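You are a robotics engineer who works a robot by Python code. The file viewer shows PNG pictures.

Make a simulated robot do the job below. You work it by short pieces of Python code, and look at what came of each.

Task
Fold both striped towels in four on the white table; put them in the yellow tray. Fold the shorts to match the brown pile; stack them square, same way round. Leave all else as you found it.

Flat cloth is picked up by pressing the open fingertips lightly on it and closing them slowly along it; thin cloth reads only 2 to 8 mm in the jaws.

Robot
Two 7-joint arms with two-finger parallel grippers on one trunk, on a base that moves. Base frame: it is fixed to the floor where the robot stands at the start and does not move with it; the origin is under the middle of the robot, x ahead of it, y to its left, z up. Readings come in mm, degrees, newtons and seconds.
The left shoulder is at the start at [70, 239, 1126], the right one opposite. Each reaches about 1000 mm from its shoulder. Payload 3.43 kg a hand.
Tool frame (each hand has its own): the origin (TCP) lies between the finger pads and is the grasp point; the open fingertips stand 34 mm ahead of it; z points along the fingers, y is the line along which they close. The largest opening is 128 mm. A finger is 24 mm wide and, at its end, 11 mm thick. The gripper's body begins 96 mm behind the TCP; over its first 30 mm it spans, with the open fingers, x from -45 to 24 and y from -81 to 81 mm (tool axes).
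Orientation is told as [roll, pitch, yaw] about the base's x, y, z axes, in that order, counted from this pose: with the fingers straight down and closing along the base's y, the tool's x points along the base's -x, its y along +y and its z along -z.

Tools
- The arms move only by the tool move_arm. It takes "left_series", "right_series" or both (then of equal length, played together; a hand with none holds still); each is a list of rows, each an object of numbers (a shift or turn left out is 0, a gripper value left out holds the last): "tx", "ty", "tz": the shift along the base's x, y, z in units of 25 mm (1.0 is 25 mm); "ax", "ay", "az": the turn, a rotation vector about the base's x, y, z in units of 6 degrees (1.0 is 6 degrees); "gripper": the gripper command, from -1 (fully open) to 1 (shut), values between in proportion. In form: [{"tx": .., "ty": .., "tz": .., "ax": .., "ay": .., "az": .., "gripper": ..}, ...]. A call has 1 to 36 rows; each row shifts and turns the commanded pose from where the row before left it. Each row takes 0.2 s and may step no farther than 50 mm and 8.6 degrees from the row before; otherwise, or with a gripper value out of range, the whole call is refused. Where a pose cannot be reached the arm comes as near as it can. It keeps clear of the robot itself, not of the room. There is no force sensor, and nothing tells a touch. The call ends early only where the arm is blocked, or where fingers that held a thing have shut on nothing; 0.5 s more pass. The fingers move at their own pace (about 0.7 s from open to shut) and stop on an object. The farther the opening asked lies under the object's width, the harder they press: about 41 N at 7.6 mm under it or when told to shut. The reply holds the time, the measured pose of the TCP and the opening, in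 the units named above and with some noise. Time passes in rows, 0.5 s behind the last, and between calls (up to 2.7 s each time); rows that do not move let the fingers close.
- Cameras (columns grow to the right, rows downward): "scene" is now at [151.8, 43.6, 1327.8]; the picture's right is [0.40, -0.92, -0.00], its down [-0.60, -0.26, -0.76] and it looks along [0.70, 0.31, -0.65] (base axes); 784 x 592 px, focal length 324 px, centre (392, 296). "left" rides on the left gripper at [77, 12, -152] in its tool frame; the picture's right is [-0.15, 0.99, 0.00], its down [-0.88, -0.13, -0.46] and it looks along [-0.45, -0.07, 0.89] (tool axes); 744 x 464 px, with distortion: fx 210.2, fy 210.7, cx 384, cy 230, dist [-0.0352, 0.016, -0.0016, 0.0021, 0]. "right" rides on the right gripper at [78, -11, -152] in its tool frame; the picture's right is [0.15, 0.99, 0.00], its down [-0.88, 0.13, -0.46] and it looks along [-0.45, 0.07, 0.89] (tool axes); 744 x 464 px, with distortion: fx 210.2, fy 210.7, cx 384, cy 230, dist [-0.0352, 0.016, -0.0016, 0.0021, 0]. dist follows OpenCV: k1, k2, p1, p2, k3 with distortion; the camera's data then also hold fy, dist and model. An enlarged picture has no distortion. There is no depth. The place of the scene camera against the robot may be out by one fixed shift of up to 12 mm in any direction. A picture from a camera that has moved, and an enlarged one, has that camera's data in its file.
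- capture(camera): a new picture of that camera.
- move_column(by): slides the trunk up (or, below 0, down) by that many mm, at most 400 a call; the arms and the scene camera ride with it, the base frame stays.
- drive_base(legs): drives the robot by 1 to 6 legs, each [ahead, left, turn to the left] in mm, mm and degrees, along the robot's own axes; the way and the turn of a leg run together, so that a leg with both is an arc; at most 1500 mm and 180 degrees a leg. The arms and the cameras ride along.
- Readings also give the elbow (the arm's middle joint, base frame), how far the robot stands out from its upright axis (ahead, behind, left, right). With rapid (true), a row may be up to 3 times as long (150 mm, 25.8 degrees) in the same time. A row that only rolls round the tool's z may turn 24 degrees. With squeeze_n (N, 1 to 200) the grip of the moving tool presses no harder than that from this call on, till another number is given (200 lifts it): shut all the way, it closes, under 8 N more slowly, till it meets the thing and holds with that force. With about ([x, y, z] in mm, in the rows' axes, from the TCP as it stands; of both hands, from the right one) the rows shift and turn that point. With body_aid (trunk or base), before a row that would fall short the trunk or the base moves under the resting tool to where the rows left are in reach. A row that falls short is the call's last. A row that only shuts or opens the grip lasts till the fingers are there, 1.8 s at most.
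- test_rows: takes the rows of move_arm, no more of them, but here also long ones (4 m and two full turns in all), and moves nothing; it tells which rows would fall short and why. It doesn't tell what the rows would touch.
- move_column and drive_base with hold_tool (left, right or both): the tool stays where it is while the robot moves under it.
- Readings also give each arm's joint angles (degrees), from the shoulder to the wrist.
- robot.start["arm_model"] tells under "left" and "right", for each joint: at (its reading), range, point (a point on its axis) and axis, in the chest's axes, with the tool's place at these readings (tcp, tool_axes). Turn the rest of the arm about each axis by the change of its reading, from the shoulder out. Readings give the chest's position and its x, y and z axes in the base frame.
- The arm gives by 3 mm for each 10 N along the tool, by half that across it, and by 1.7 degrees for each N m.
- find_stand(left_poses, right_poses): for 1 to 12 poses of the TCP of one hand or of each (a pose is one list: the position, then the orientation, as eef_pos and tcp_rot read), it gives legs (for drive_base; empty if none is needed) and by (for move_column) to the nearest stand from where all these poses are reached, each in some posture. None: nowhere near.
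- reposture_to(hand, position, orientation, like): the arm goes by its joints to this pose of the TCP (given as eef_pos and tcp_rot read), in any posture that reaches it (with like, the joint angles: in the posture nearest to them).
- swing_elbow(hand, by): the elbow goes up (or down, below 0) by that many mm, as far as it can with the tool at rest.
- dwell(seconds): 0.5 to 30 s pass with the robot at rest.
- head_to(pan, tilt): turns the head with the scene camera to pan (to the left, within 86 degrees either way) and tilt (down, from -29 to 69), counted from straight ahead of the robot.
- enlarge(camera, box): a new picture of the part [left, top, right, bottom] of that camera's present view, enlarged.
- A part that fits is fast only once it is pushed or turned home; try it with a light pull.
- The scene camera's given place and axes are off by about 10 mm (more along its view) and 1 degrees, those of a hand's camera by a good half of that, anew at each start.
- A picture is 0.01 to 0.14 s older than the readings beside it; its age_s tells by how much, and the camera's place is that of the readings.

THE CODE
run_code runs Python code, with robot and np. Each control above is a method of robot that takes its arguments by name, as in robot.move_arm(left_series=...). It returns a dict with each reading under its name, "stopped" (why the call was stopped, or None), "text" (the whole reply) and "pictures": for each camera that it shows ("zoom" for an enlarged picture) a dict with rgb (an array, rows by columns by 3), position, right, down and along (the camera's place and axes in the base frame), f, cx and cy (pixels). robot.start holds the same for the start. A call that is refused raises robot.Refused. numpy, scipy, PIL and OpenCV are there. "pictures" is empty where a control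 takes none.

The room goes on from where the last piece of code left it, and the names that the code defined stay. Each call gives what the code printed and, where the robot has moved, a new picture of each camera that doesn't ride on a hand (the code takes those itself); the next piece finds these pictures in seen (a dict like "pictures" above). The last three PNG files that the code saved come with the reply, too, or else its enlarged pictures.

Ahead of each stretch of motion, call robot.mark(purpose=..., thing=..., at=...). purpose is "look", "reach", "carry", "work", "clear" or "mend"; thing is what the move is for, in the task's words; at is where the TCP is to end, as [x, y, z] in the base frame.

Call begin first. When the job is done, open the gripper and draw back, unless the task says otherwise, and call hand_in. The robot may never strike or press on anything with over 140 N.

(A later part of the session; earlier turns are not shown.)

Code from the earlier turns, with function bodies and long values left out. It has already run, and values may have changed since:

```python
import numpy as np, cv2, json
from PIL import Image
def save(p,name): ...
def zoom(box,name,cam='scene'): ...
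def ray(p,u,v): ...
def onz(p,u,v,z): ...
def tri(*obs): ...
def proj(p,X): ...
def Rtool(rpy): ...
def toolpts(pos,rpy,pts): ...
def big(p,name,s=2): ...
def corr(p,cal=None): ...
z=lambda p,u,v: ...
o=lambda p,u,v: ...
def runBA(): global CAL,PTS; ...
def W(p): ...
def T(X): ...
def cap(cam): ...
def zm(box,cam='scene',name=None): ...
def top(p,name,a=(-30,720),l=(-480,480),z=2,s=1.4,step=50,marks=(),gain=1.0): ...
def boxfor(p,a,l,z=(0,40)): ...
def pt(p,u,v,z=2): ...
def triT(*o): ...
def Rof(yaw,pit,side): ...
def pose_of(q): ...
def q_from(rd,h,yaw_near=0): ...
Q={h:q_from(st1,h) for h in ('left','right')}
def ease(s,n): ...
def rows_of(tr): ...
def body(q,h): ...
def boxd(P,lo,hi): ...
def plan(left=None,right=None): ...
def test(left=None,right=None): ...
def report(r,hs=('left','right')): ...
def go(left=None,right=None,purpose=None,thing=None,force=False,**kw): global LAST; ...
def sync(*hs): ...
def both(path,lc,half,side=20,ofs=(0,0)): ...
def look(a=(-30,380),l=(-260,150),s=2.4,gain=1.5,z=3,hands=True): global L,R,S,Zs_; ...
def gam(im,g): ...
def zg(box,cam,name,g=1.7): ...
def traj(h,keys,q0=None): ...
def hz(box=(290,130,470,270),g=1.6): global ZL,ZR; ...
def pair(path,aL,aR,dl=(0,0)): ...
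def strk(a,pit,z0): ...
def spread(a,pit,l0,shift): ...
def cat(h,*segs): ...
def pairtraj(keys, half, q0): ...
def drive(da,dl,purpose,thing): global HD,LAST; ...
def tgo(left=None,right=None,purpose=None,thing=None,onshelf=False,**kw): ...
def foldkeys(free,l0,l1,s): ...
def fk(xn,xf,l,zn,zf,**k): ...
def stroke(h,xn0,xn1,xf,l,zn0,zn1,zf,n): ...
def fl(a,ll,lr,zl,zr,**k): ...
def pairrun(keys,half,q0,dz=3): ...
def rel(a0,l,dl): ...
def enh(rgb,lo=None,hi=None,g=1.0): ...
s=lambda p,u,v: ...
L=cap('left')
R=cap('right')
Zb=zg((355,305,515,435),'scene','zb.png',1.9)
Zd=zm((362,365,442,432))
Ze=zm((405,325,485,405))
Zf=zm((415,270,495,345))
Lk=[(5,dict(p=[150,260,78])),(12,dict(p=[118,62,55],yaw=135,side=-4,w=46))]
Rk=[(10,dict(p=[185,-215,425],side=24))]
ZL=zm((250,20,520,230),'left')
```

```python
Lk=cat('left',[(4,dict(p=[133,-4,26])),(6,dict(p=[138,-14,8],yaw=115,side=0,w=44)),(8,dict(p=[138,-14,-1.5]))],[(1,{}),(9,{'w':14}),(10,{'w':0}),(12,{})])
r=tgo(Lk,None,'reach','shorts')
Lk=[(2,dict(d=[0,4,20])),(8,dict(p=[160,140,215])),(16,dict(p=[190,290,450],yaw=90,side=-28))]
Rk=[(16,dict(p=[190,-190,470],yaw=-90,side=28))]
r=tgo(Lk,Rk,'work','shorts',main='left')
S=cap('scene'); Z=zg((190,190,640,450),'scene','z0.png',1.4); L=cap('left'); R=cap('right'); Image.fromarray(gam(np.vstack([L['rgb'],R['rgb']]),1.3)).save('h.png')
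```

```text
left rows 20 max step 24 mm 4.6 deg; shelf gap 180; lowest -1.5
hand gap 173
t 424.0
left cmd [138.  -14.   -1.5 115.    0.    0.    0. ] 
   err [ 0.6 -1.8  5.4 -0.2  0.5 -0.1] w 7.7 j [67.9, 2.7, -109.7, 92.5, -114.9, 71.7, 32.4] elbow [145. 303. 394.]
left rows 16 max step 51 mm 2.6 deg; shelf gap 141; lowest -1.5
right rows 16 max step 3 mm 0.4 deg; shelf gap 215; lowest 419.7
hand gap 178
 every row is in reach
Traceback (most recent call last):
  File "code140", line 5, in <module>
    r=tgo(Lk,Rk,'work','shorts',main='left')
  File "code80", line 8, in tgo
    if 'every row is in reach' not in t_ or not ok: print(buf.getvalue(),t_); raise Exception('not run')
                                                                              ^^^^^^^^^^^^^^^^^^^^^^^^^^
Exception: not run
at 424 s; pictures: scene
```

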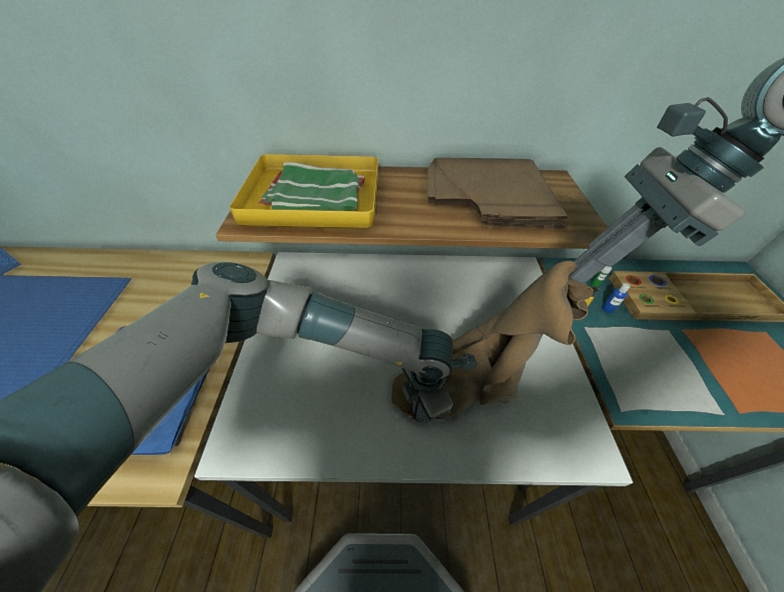

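```python
Lk=[(2,dict(d=[0,4,20])),(9,dict(p=[160,140,215])),(18,dict(p=[190,300,460],yaw=90,side=-28))]
Rk=[(18,dict(p=[190,-190,480],yaw=-90,side=28))]
r=tgo(Lk,Rk,'work','shorts',main='left')
S=cap('scene'); Z=zg((190,190,640,450),'scene','z0.png',1.4); L=cap('left'); R=cap('right'); Image.fromarray(gam(np.vstack([L['rgb'],R['rgb']]),1.3)).save('h.png')
```

```text
left rows 18 max step 44 mm 2.3 deg; shelf gap 141; lowest -1.5
right rows 18 max step 4 mm 0.4 deg; shelf gap 215; lowest 419.7
hand gap 178
t 429.3
left cmd [190. 300. 460.  90.   0. -28.   0.] 
   err [ 0.2  0.3 -0.  -0.  -0.   0.1] w 3.8 j [103.1, 62.2, -84.5, 115.9, -61.3, 79.3, -34.5] elbow [-27. 678. 620.]
right cmd [ 190. -190.  480.  -90.    0.   28.    0.] 
   err [-1.4 -0.6  0.5 -0.1 -0.   0.1] w 3.8 j [84.2, 62.4, -56.1, 113.1, -64.0, 94.3, -33.0] elbow [ -24. -532.  562.]
at 430 s; pictures: scene, z0.png, h.png
```

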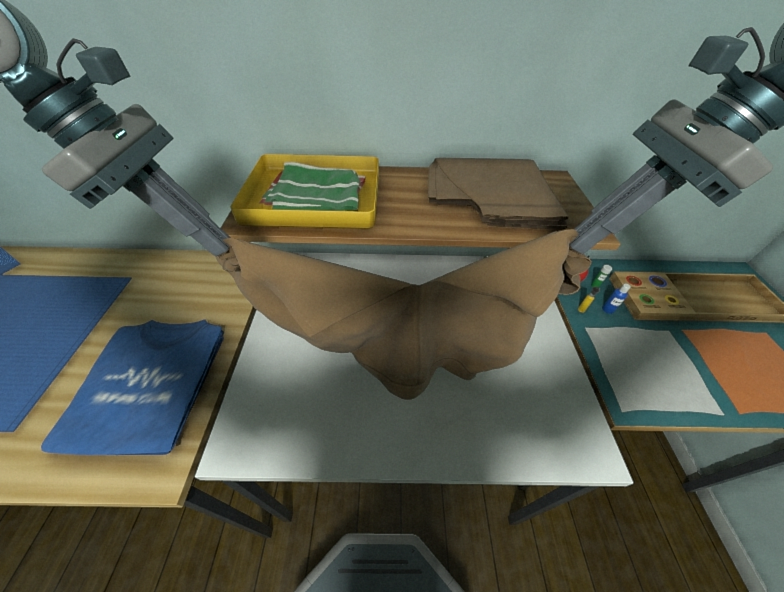

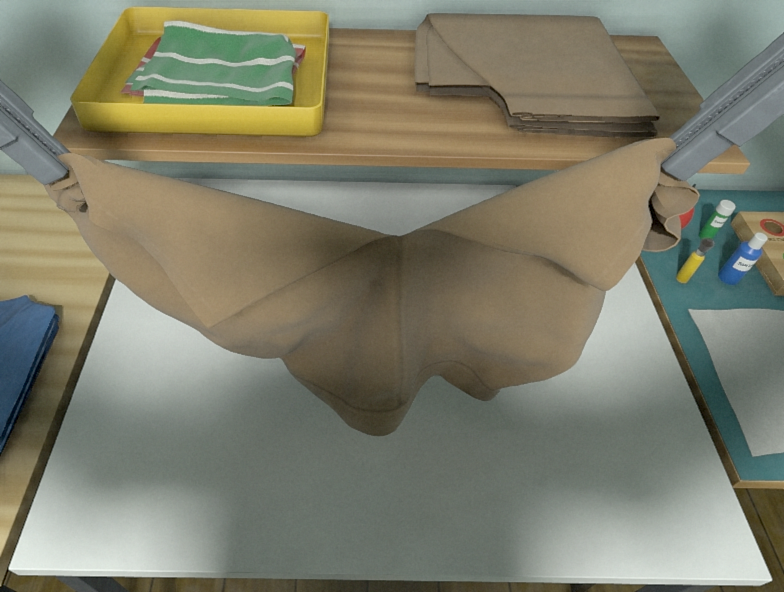

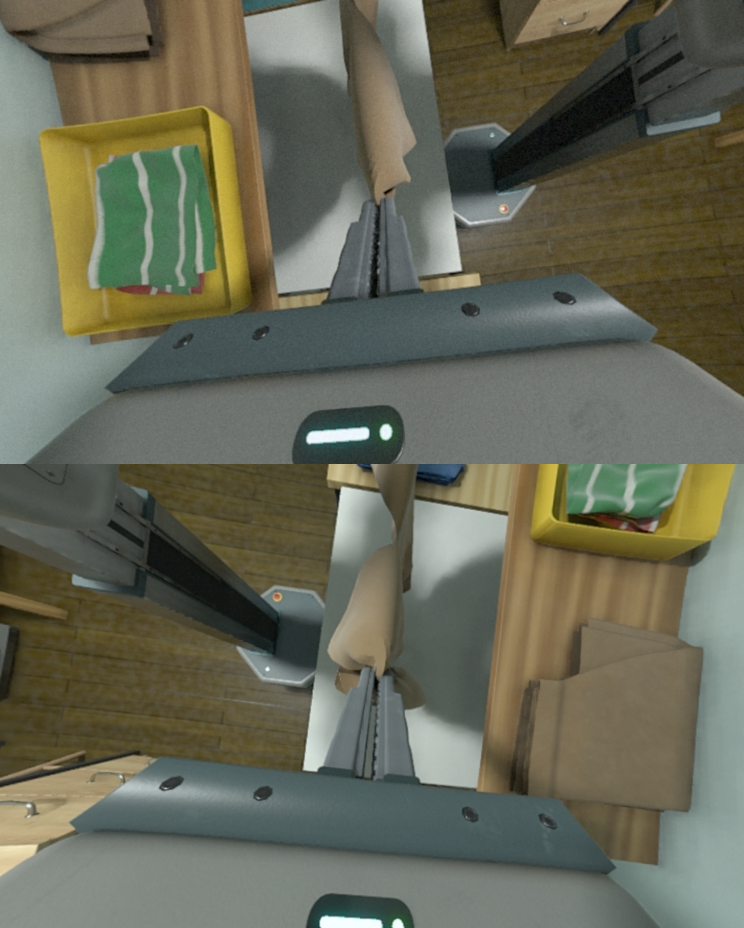

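```python
Za=zm((300,270,545,410)); Image.fromarray(enh(Za['rgb'])).resize((1176,888),Image.BICUBIC).save('za.png')
Zb=zm((300,60,450,260),'right'); Zc=zm((300,20,450,220),'left'); Image.fromarray(np.vstack([gam(Zc['rgb'],1.4),gam(Zb['rgb'],1.4)])).save('zb.png')
Zp6=zm((490,140,730,370),'right'); Image.fromarray(enh(Zp6['rgb'],lo=40,hi=130)).resize((1116,696),Image.BICUBIC).save('zp.png')
```

```text
at 434 s; pictures: za.png, zb.png, zp.png
```

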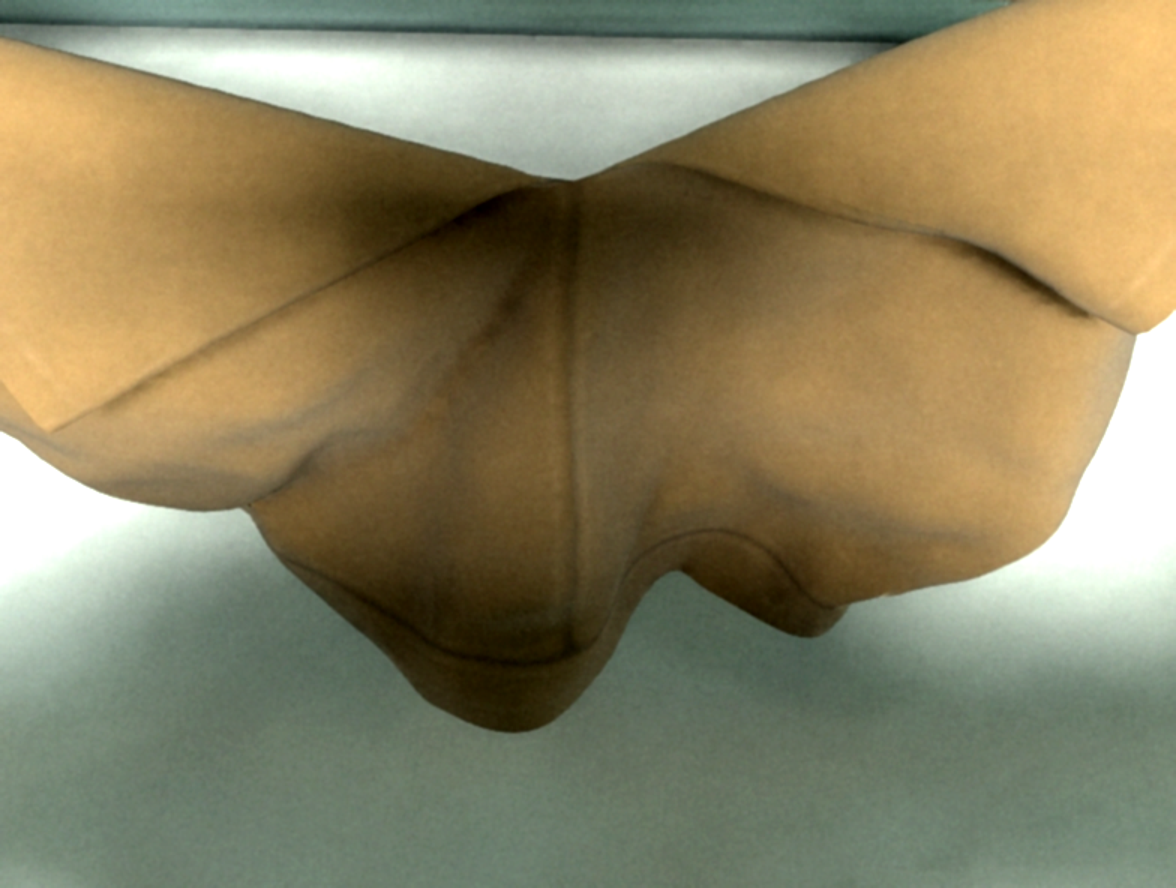

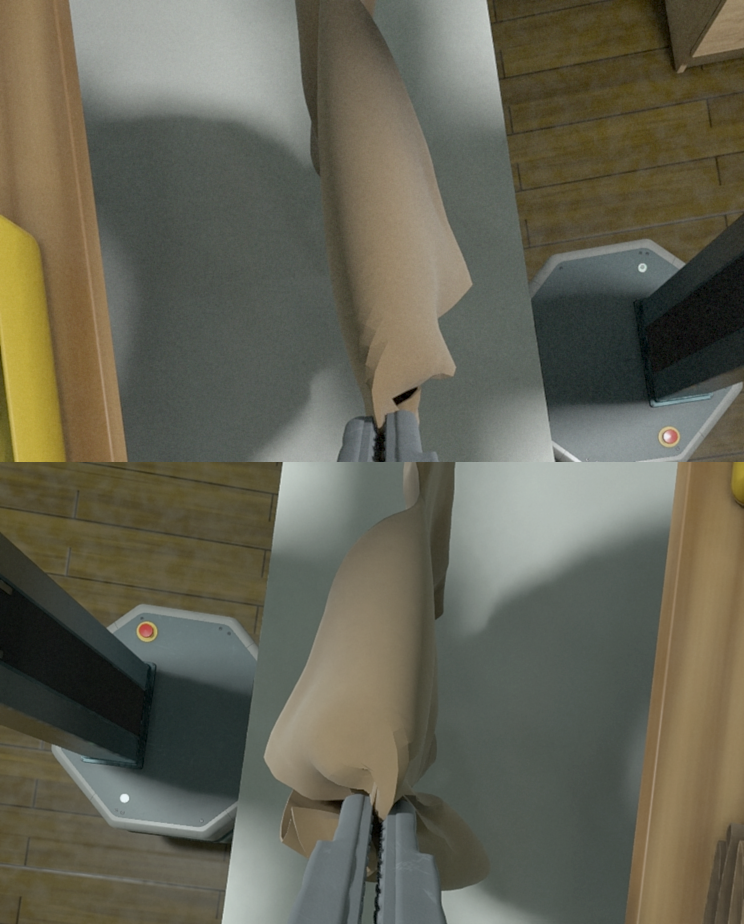

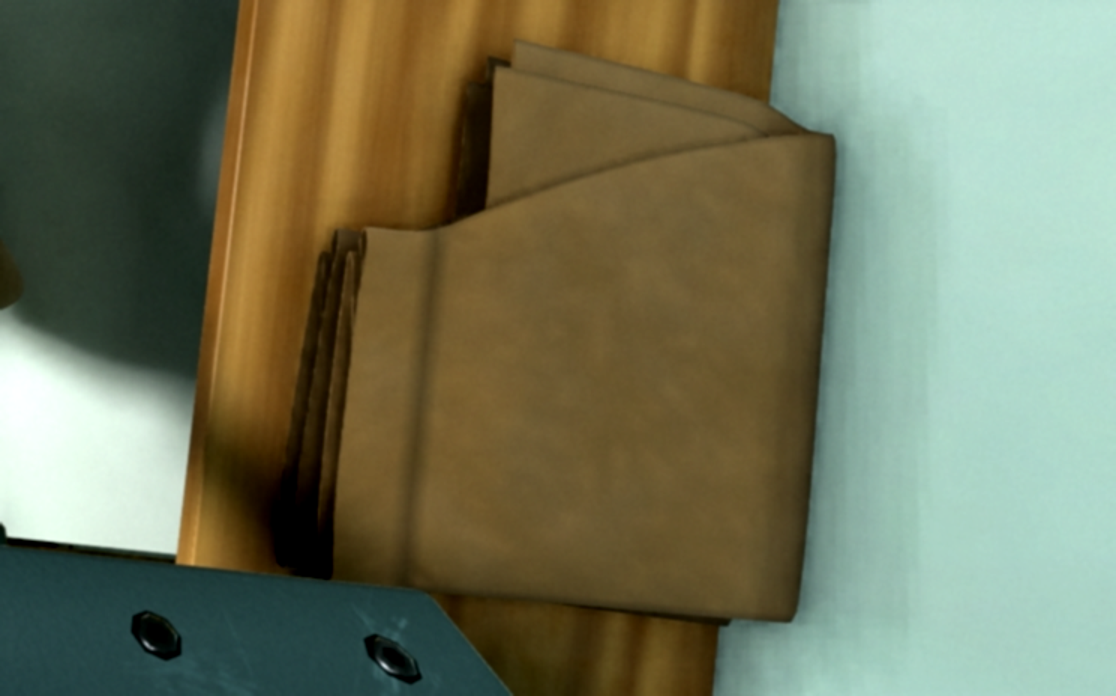

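```python
def ata(p,u,v,a):
    A=pt(p,u,v,0);B=pt(p,u,v,300); t=(a-A[0])/(B[0]-A[0]); return (A+t*(B-A)).round()
for nm,u,v in [('centre lobe',530,730),('valley',680,570),('right lobe',810,635),('right end',885,595),('crotch',575,182),('left vanish',280,555),('left flap',52,430)]:
    print(nm,[ata(Za,u/1.5,v/1.5,a) for a in (150,190,230)])
```

```text
centre lobe [array([150.,  11.,  59.]), array([190.,   4., -30.]), array([ 230.,   -3., -119.])]
valley [array([150., -40., 210.]), array([190., -53., 140.]), array([230., -66.,  70.])]
right lobe [array([ 150., -102.,  157.]), array([ 190., -124.,   81.]), array([ 230., -145.,    4.])]
right end [array([ 150., -126.,  193.]), array([ 190., -151.,  121.]), array([ 230., -175.,   49.])]
crotch [array([150.,  22., 433.]), array([190.,  16., 392.]), array([230.,  10., 350.])]
left vanish [array([150., 121., 216.]), array([190., 127., 147.]), array([230., 134.,  78.])]
left flap [array([150., 197., 300.]), array([190., 214., 242.]), array([230., 230., 184.])]
at 434 s; pictures: none, as the robot has not moved
```

```python
Lk=[(10,dict(p=[325,265,482],side=-24))]
Rk=[(10,dict(p=[325,-118,488],side=24))]
r=tgo(Lk,Rk,'work','shorts')
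S=cap('scene'); Z=zg((260,180,560,400),'scene','z0.png',1.4); hz((250,0,520,240),1.4)
```

```text
left rows 10 max step 17 mm 0.5 deg; shelf gap 160; lowest 454.4
right rows 10 max step 18 mm 0.5 deg; shelf gap 166; lowest 474.4
hand gap 322
t 437.5
left cmd [325. 265. 482.  90.   0. -24.   0.] 
   err [-0.7  0.   0.2  0.1 -0.1  0.1] w 3.8 j [103.8, 44.1, -85.7, 89.3, -63.9, 86.1, -41.9] elbow [ 71. 589. 646.]
right cmd [ 325. -118.  488.  -90.    0.   24.    0.] 
   err [-0.8 -0.8  0.4  0.2 -0.1  0.2] w 3.8 j [89.6, 41.3, -61.3, 89.2, -74.7, 99.6, -37.2] elbow [  93. -426.  578.]
at 438 s; pictures: scene, z0.png, hz.png
```

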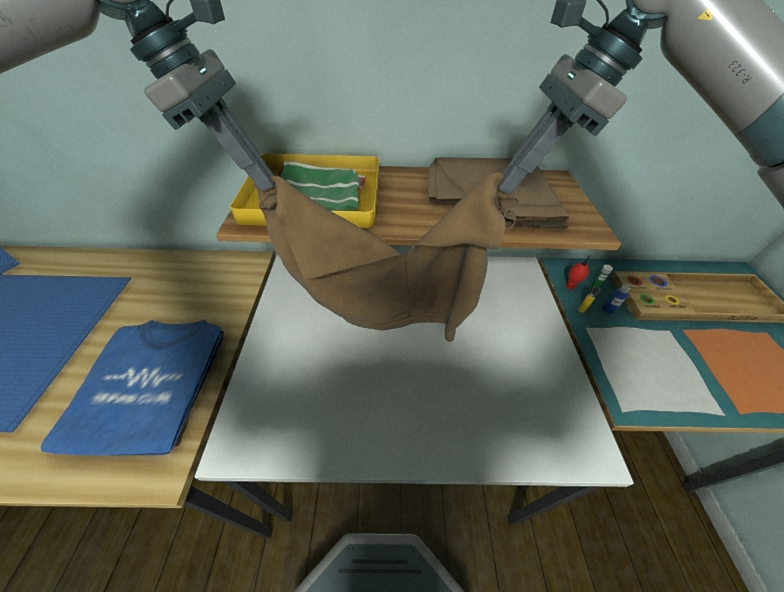

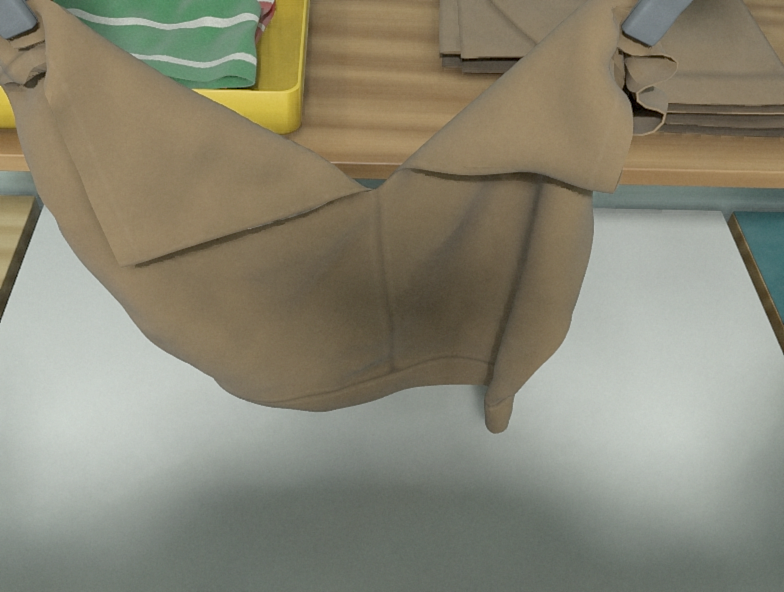

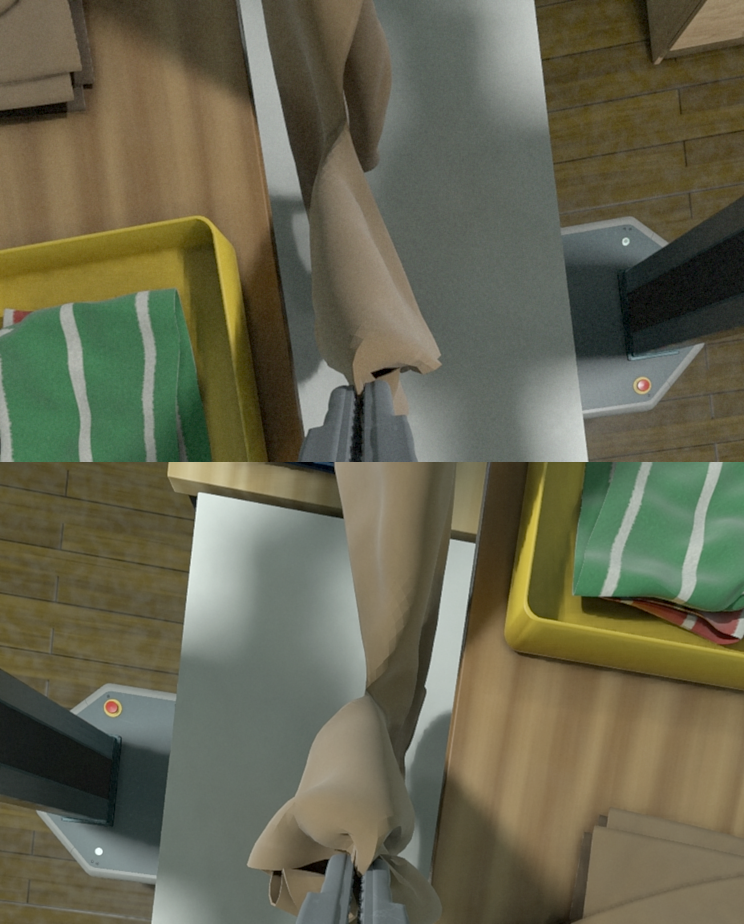

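```python
P=[(3,305,18,435,-3),(7,230,65,388,-8),(11,130,80,338,-15),(14,62,68,295,-20),(18,2,48,228,-22),(22,-15,35,160,-18)]
Lk=[(t,dict(p=[a,265+dl,z-3],pit=p)) for t,a,dl,z,p in P]; Rk=[(t,dict(p=[a,-118+dl,z+3],pit=p)) for t,a,dl,z,p in P]
r=tgo(Lk,Rk,'work','shorts')
look(a=(-20,480),l=(-200,400),s=1.7,z=4)
```

```text
left rows 22 max step 28 mm 1.9 deg; shelf gap 122; lowest 148.9
right rows 22 max step 28 mm 1.9 deg; shelf gap 127; lowest 154.9
hand gap 316
t 446.7
left cmd [-15. 300. 157.  90. -18. -24.   0.] 
   err [ 0.2 -0.1 -0.2  0.1  0.2  0.1] w 3.8 j [71.8, 68.1, -103.1, 134.2, -88.2, 59.4, -30.9] elbow [-71. 699. 500.]
right cmd [-15. -83. 163. -90. -18.  24.   0.] 
   err [-1.5 -0.2  0.9  0.   0.2  0. ] w 3.8 j [50.6, 58.1, -76.5, 137.1, -95.0, 71.9, -17.3] elbow [ -47. -512.  412.]
at 447 s; pictures: scene, z0.png, z1.png, h.png
```

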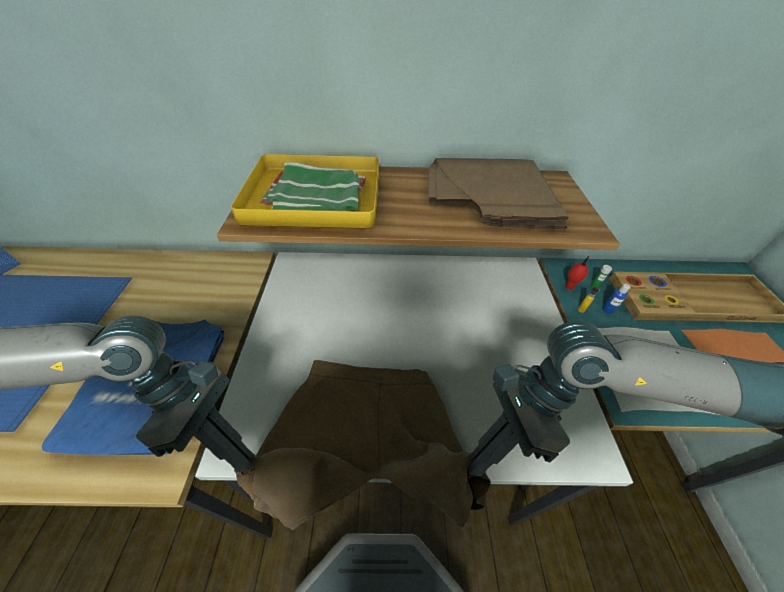

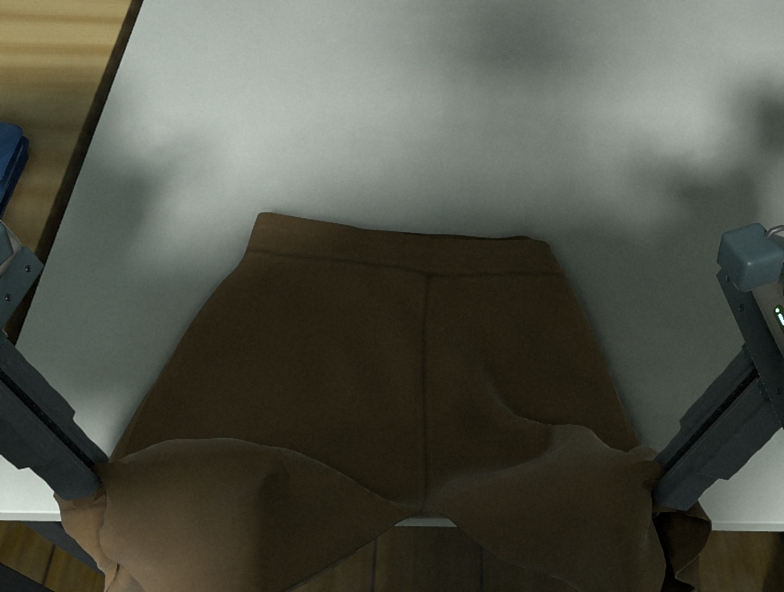

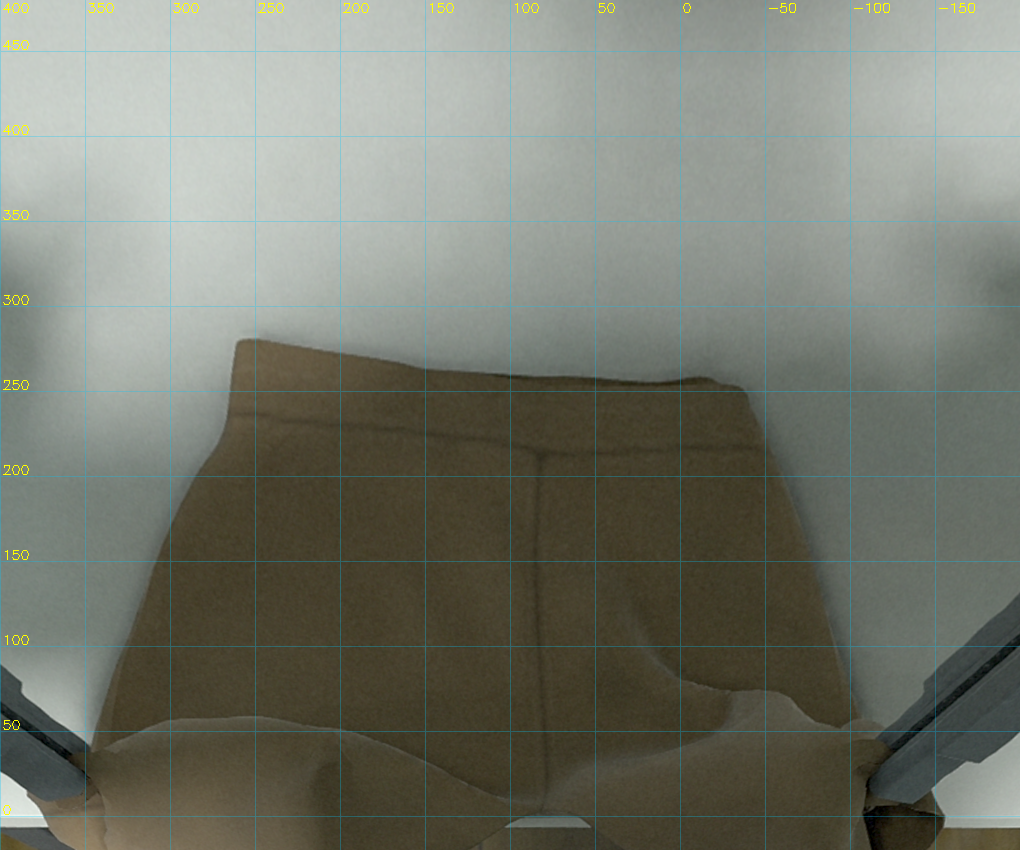

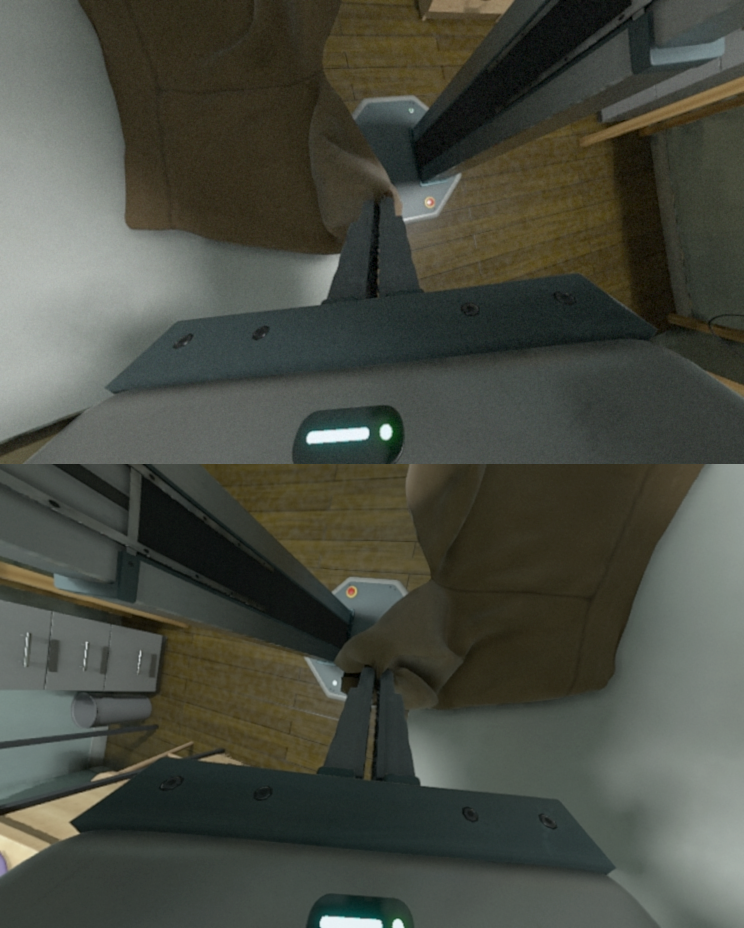

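```python
Lk=cat('left',[(3,dict(p=[-25,305,125],w=0)),(6,dict(p=[-25,312,120],w=48))],[(3,dict(p=[10,322,150])),(13,dict(p=[243,259,42],yaw=83,pit=0,side=0))])
r=tgo(Lk,None,'reach','shorts')
look(a=(-20,380),l=(-200,400),s=1.7,z=4,hands=False)
ZL=zm((270,110,490,280),'left'); top(ZL,'zt.png',a=(180,310),l=(190,320),z=5,s=6,step=10,gain=1.6,marks=[Q['left']])
```

```text
left rows 19 max step 42 mm 2.7 deg; shelf gap 77; lowest 42.0
hand gap 250
t 451.2
left cmd [243. 259.  42.  83.   0.   0.  48.] 
   err [-0.8 -0.8  0.1  0.1 -0.3  0.1] w 47.6 j [73.2, 35.1, -105.5, 98.8, -108.7, 68.1, -27.8] elbow [101. 535. 450.]
at 452 s; pictures: scene, z0.png, z1.png, zt.png
```

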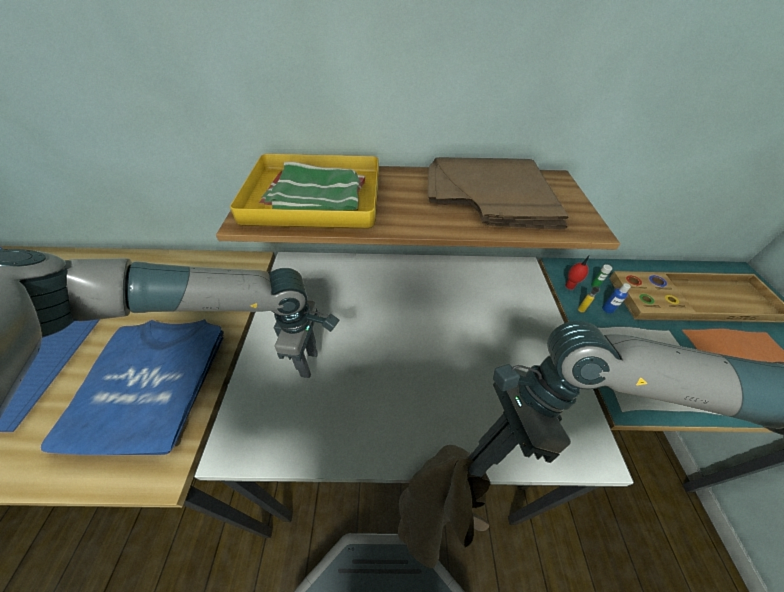

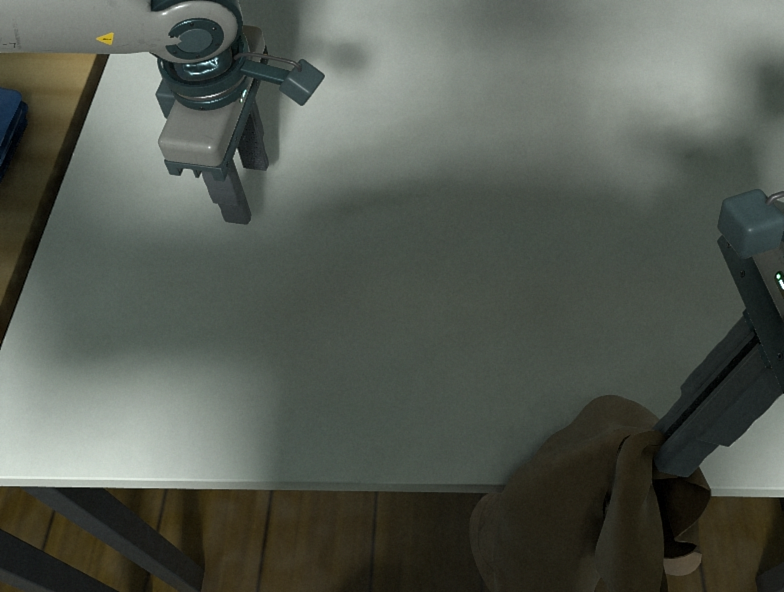

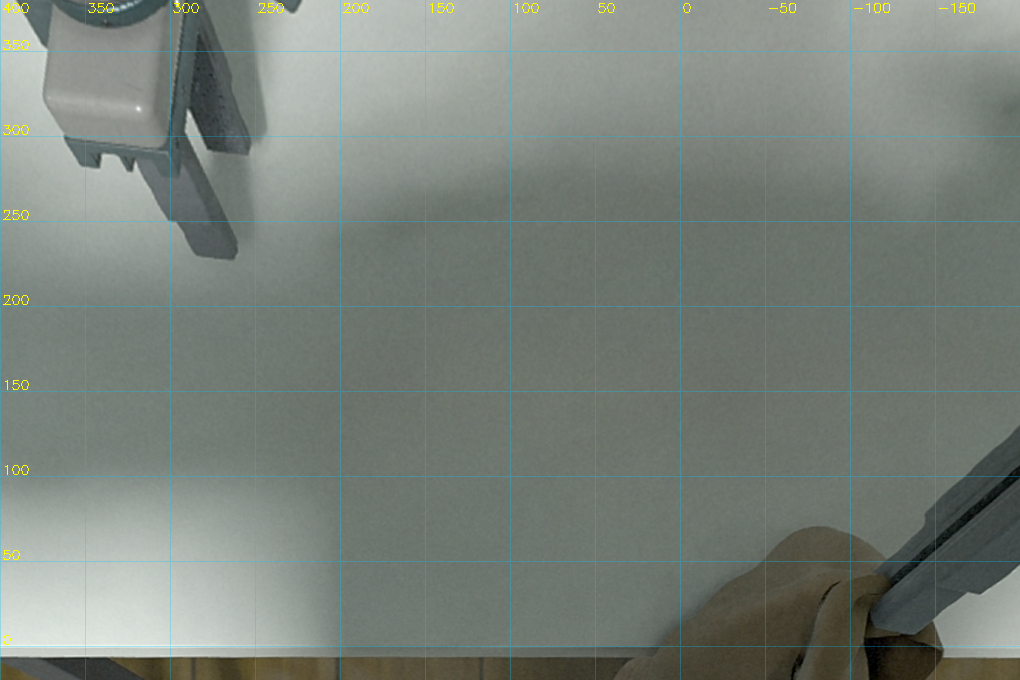

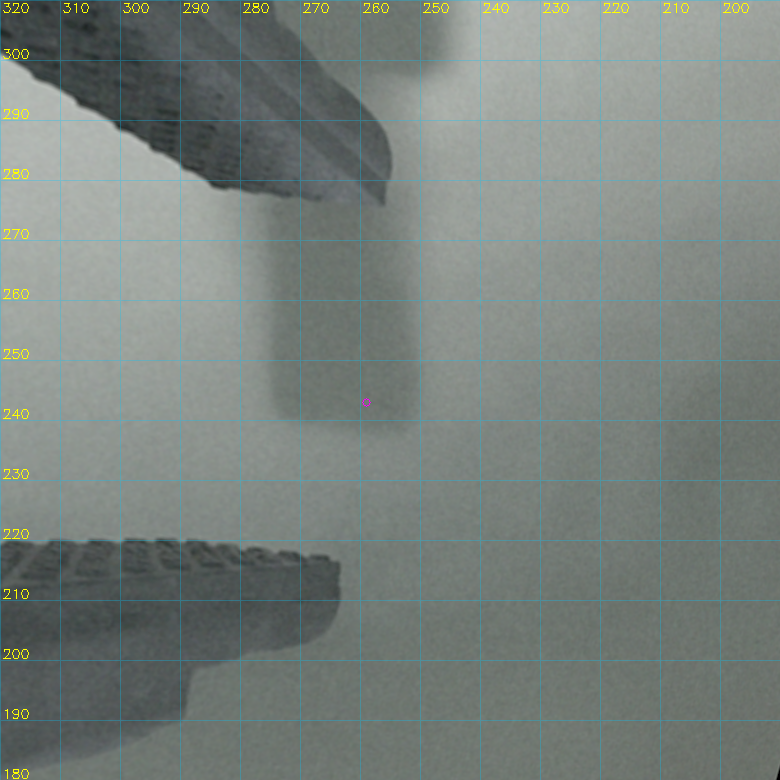

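```python
Rk=[(7,dict(p=[20,-70,390],pit=-16)),(13,dict(p=[130,-60,505],pit=-6)),(19,dict(p=[265,-120,485],pit=0)),(24,dict(p=[285,-225,425]))]
Lk=[(12,{}),(24,dict(p=[150,170,75],yaw=105,side=-6))]
r=tgo(Lk,Rk,'mend','shorts')
S=cap('scene'); Z=zg((330,200,640,490),'scene','z0.png',1.5); top(S,'z1.png',a=(-20,380),l=(-300,200),s=2,gain=1.5)
```

```text
left rows 24 max step 16 mm 2.8 deg; shelf gap 77; lowest 42.0
right rows 24 max step 39 mm 2.1 deg; shelf gap 132; lowest 154.9
hand gap 259
t 460.9
left cmd [150. 170.  75. 105.   0.  -6.  48.] 
   err [-0.2 -0.4  0.3  0.1  0.1  0. ] w 47.6 j [69.4, 33.5, -101.2, 116.5, -116.0, 72.3, 12.4] elbow [100. 523. 428.]
right cmd [ 285. -225.  425.  -90.    0.   24.    0.] 
   err [-1.5 -1.8 -0.1 -0.  -0.1  0.1] w 3.8 j [81.1, 55.8, -59.3, 96.3, -74.1, 97.5, -46.2] elbow [  16. -504.  542.]
at 461 s; pictures: scene, z0.png, z1.png
```

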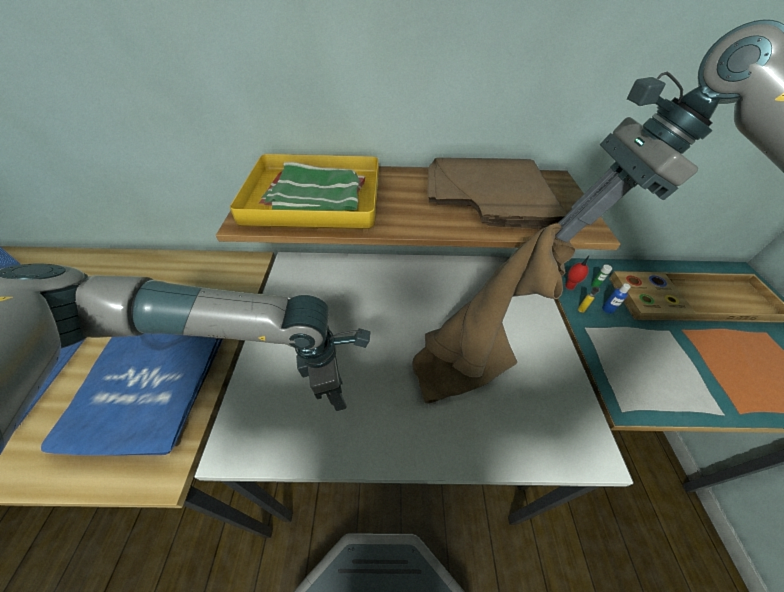

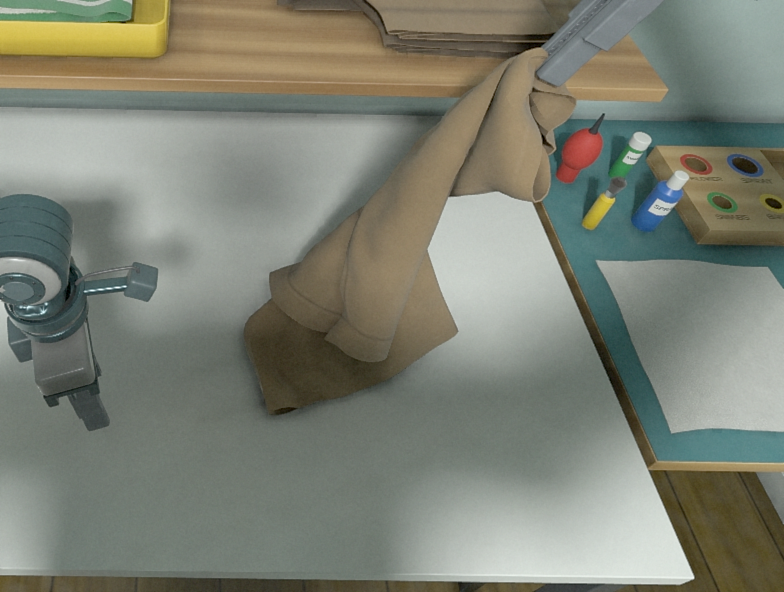

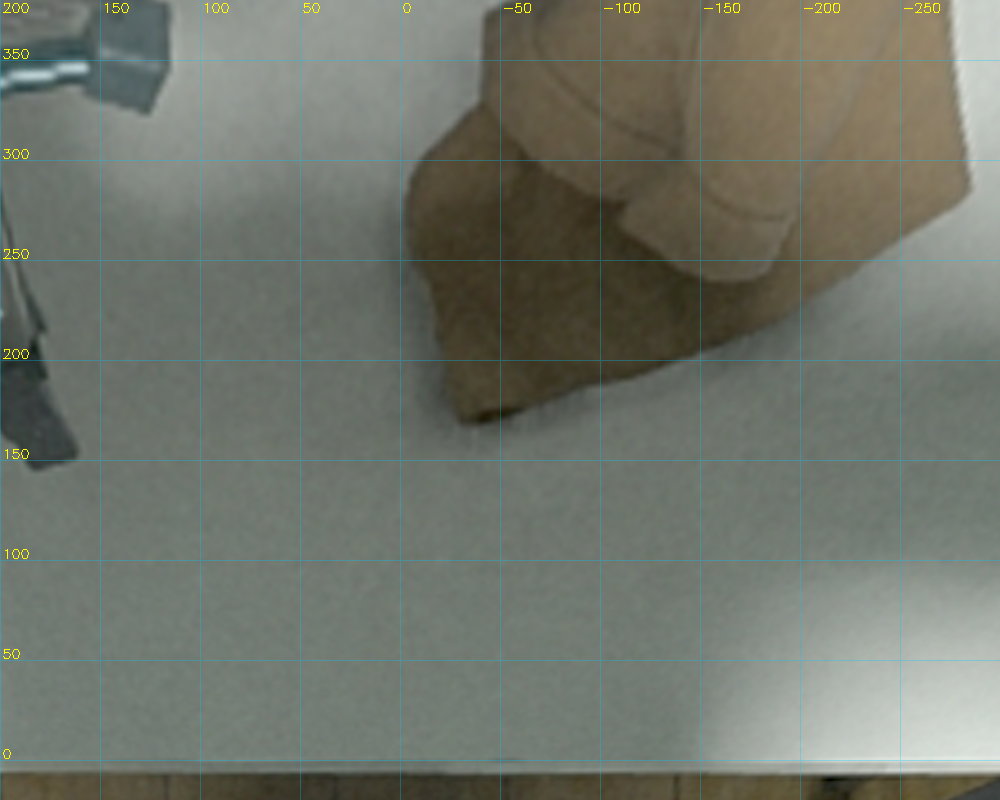

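```python
Za=zm((410,290,520,410)); Image.fromarray(enh(Za['rgb'])).resize((1176,888),Image.BICUBIC).save('za.png')
L=cap('left'); R=cap('right'); Image.fromarray(gam(np.vstack([L['rgb'],R['rgb']]),1.3)).save('h.png')
ZR=zm((280,100,470,260),'right'); Image.fromarray(gam(ZR['rgb'],1.5)).save('zr.png')
```

```text
at 462 s; pictures: za.png, h.png, zr.png
```

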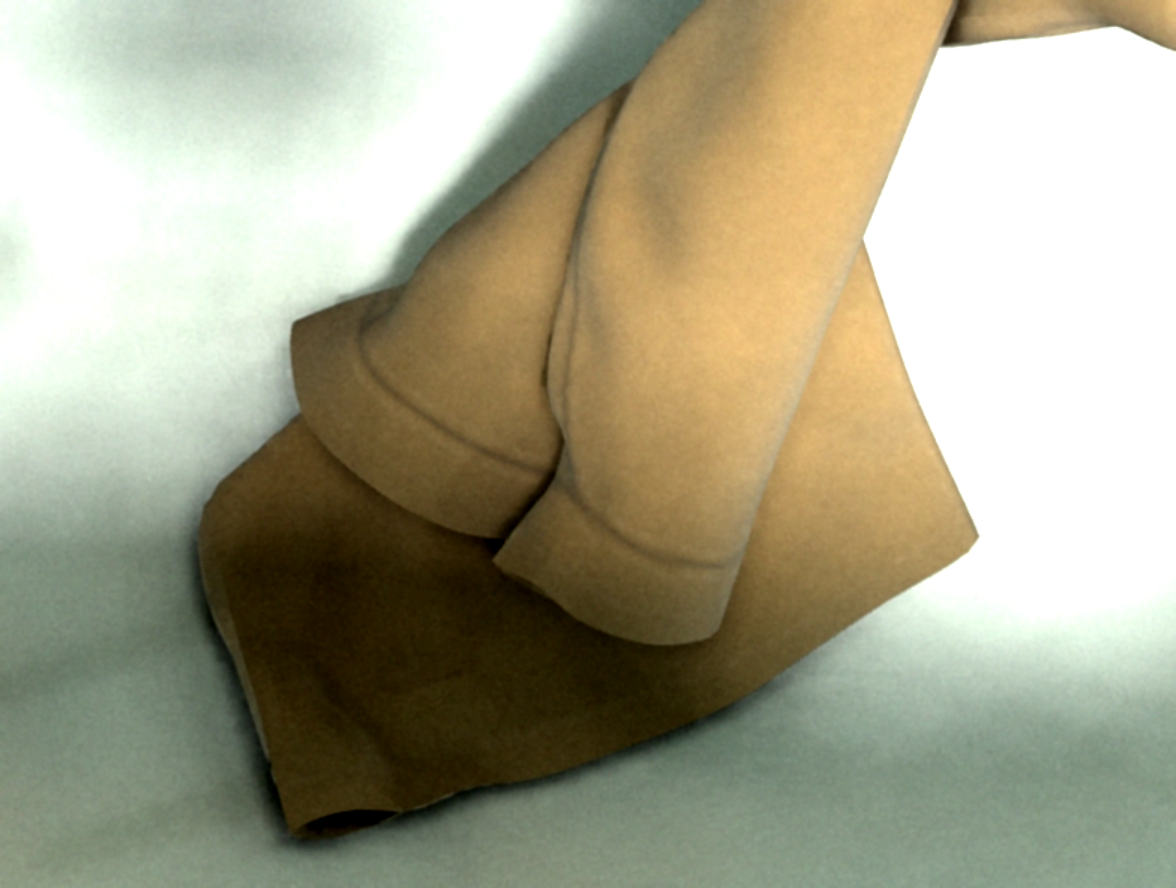

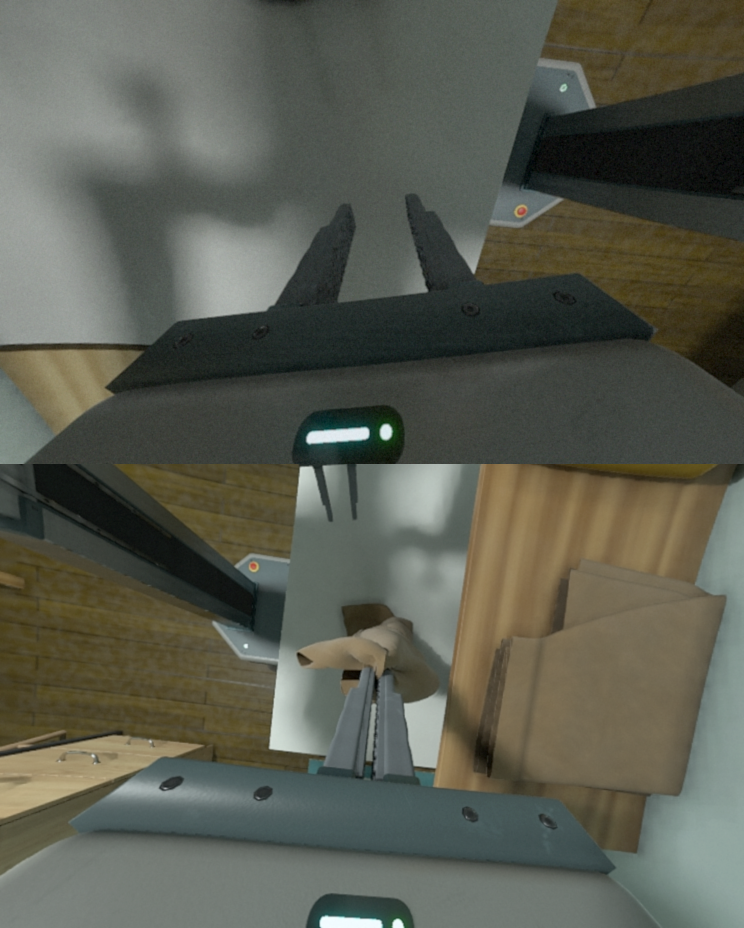

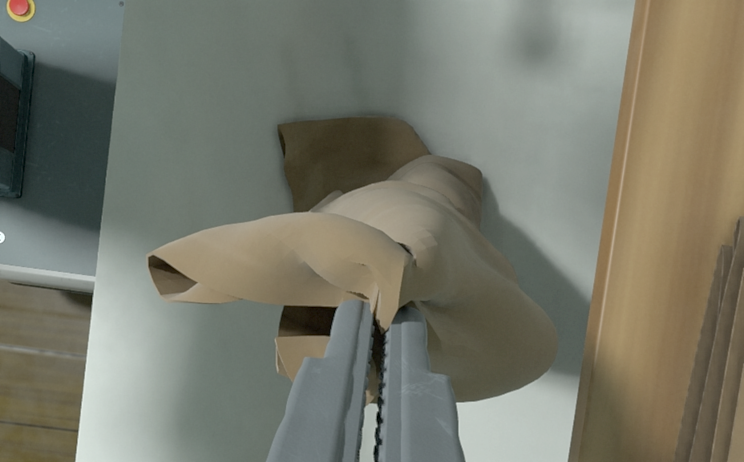

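```python
ZR2=zm((345,150,405,190),'right'); Image.fromarray(enh(ZR2['rgb'])).save('zr.png')
print(triT((Za,495/1.5,560/1.5),(ZR,338,192)), triT((Za,495/1.5,560/1.5),(ZR,320,205)))
print('left end',triT((Za,293/1.5,322/1.5),(ZR,430,157)),triT((Za,293/1.5,322/1.5),(ZR,480,170)))
print('outer hem corner',triT((Za,297/1.5,835/1.5),(ZR,280,124)))
for u,v in [(495,560),(565,475),(718,633),(293,322)]:
    print([pt(Za,u/1.5,v/1.5,z) for z in (30,60,90,120)])
```

```text
(array([235.3, -94.4,  65.2]), [0.1, 0.1]) (array([ 226.3, -101. ,   70.5]), [9.9, 9.9])
left end (array([320.4, -41.7,  66. ]), [11.3, 11.3]) (array([368.2, -40.3,  11.6]), [0.9, 0.9])
outer hem corner (array([164.9, -27.3,  13.6]), [2.9, 2.9])
[array([ 255.7, -102.3,   30. ]), array([238.4, -95.4,  60. ]), array([221.1, -88.6,  90. ]), array([203.9, -81.8, 120. ])]
[array([ 290.2, -131.3,   30. ]), array([ 271.6, -123.3,   60. ]), array([ 252.9, -115.3,   90. ]), array([ 234.2, -107.3,  120. ])]
[array([ 229.2, -174.9,   30. ]), array([ 213. , -165.1,   60. ]), array([ 196.8, -155.3,   90. ]), array([ 180.6, -145.5,  120. ])]
[array([354.4, -38.3,  30. ]), array([333.1, -34.1,  60. ]), array([311.8, -29.9,  90. ]), array([290.5, -25.7, 120. ])]
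at 462 s; pictures: zr.png
```

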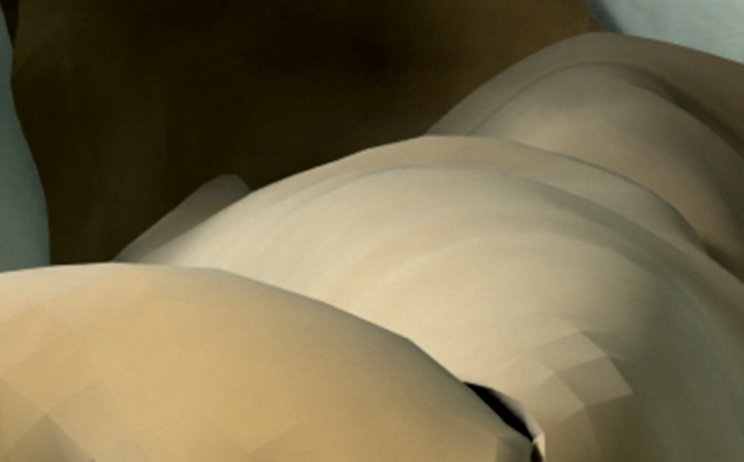

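```python
Lk=[(6,dict(p=[195,70,110])),(13,dict(p=[229,-52,116],yaw=90,side=-62,w=52))]
r=tgo(Lk,None,'reach','shorts')
S=cap('scene'); Za=zm((410,290,520,410)); Image.fromarray(enh(Za['rgb'])).save('za.png')
ZL=zm((260,70,500,270),'left'); Image.fromarray(gam(ZL['rgb'],1.5)).resize((1116,696),Image.BICUBIC).save('zl.png')
```

```text
left rows 13 max step 19 mm 5.1 deg; shelf gap 94; lowest 72.8
hand gap 298
t 465.3
left cmd [229. -52. 116.  90.   0. -62.  52.] 
   err [-0.3 -0.8 -0.3  0.1  0.   0.2] w 50.8 j [49.7, 26.2, -80.4, 91.5, -79.6, 31.1, -54.7] elbow [ 59. 474. 312.]
at 465 s; pictures: scene, za.png, zl.png
```

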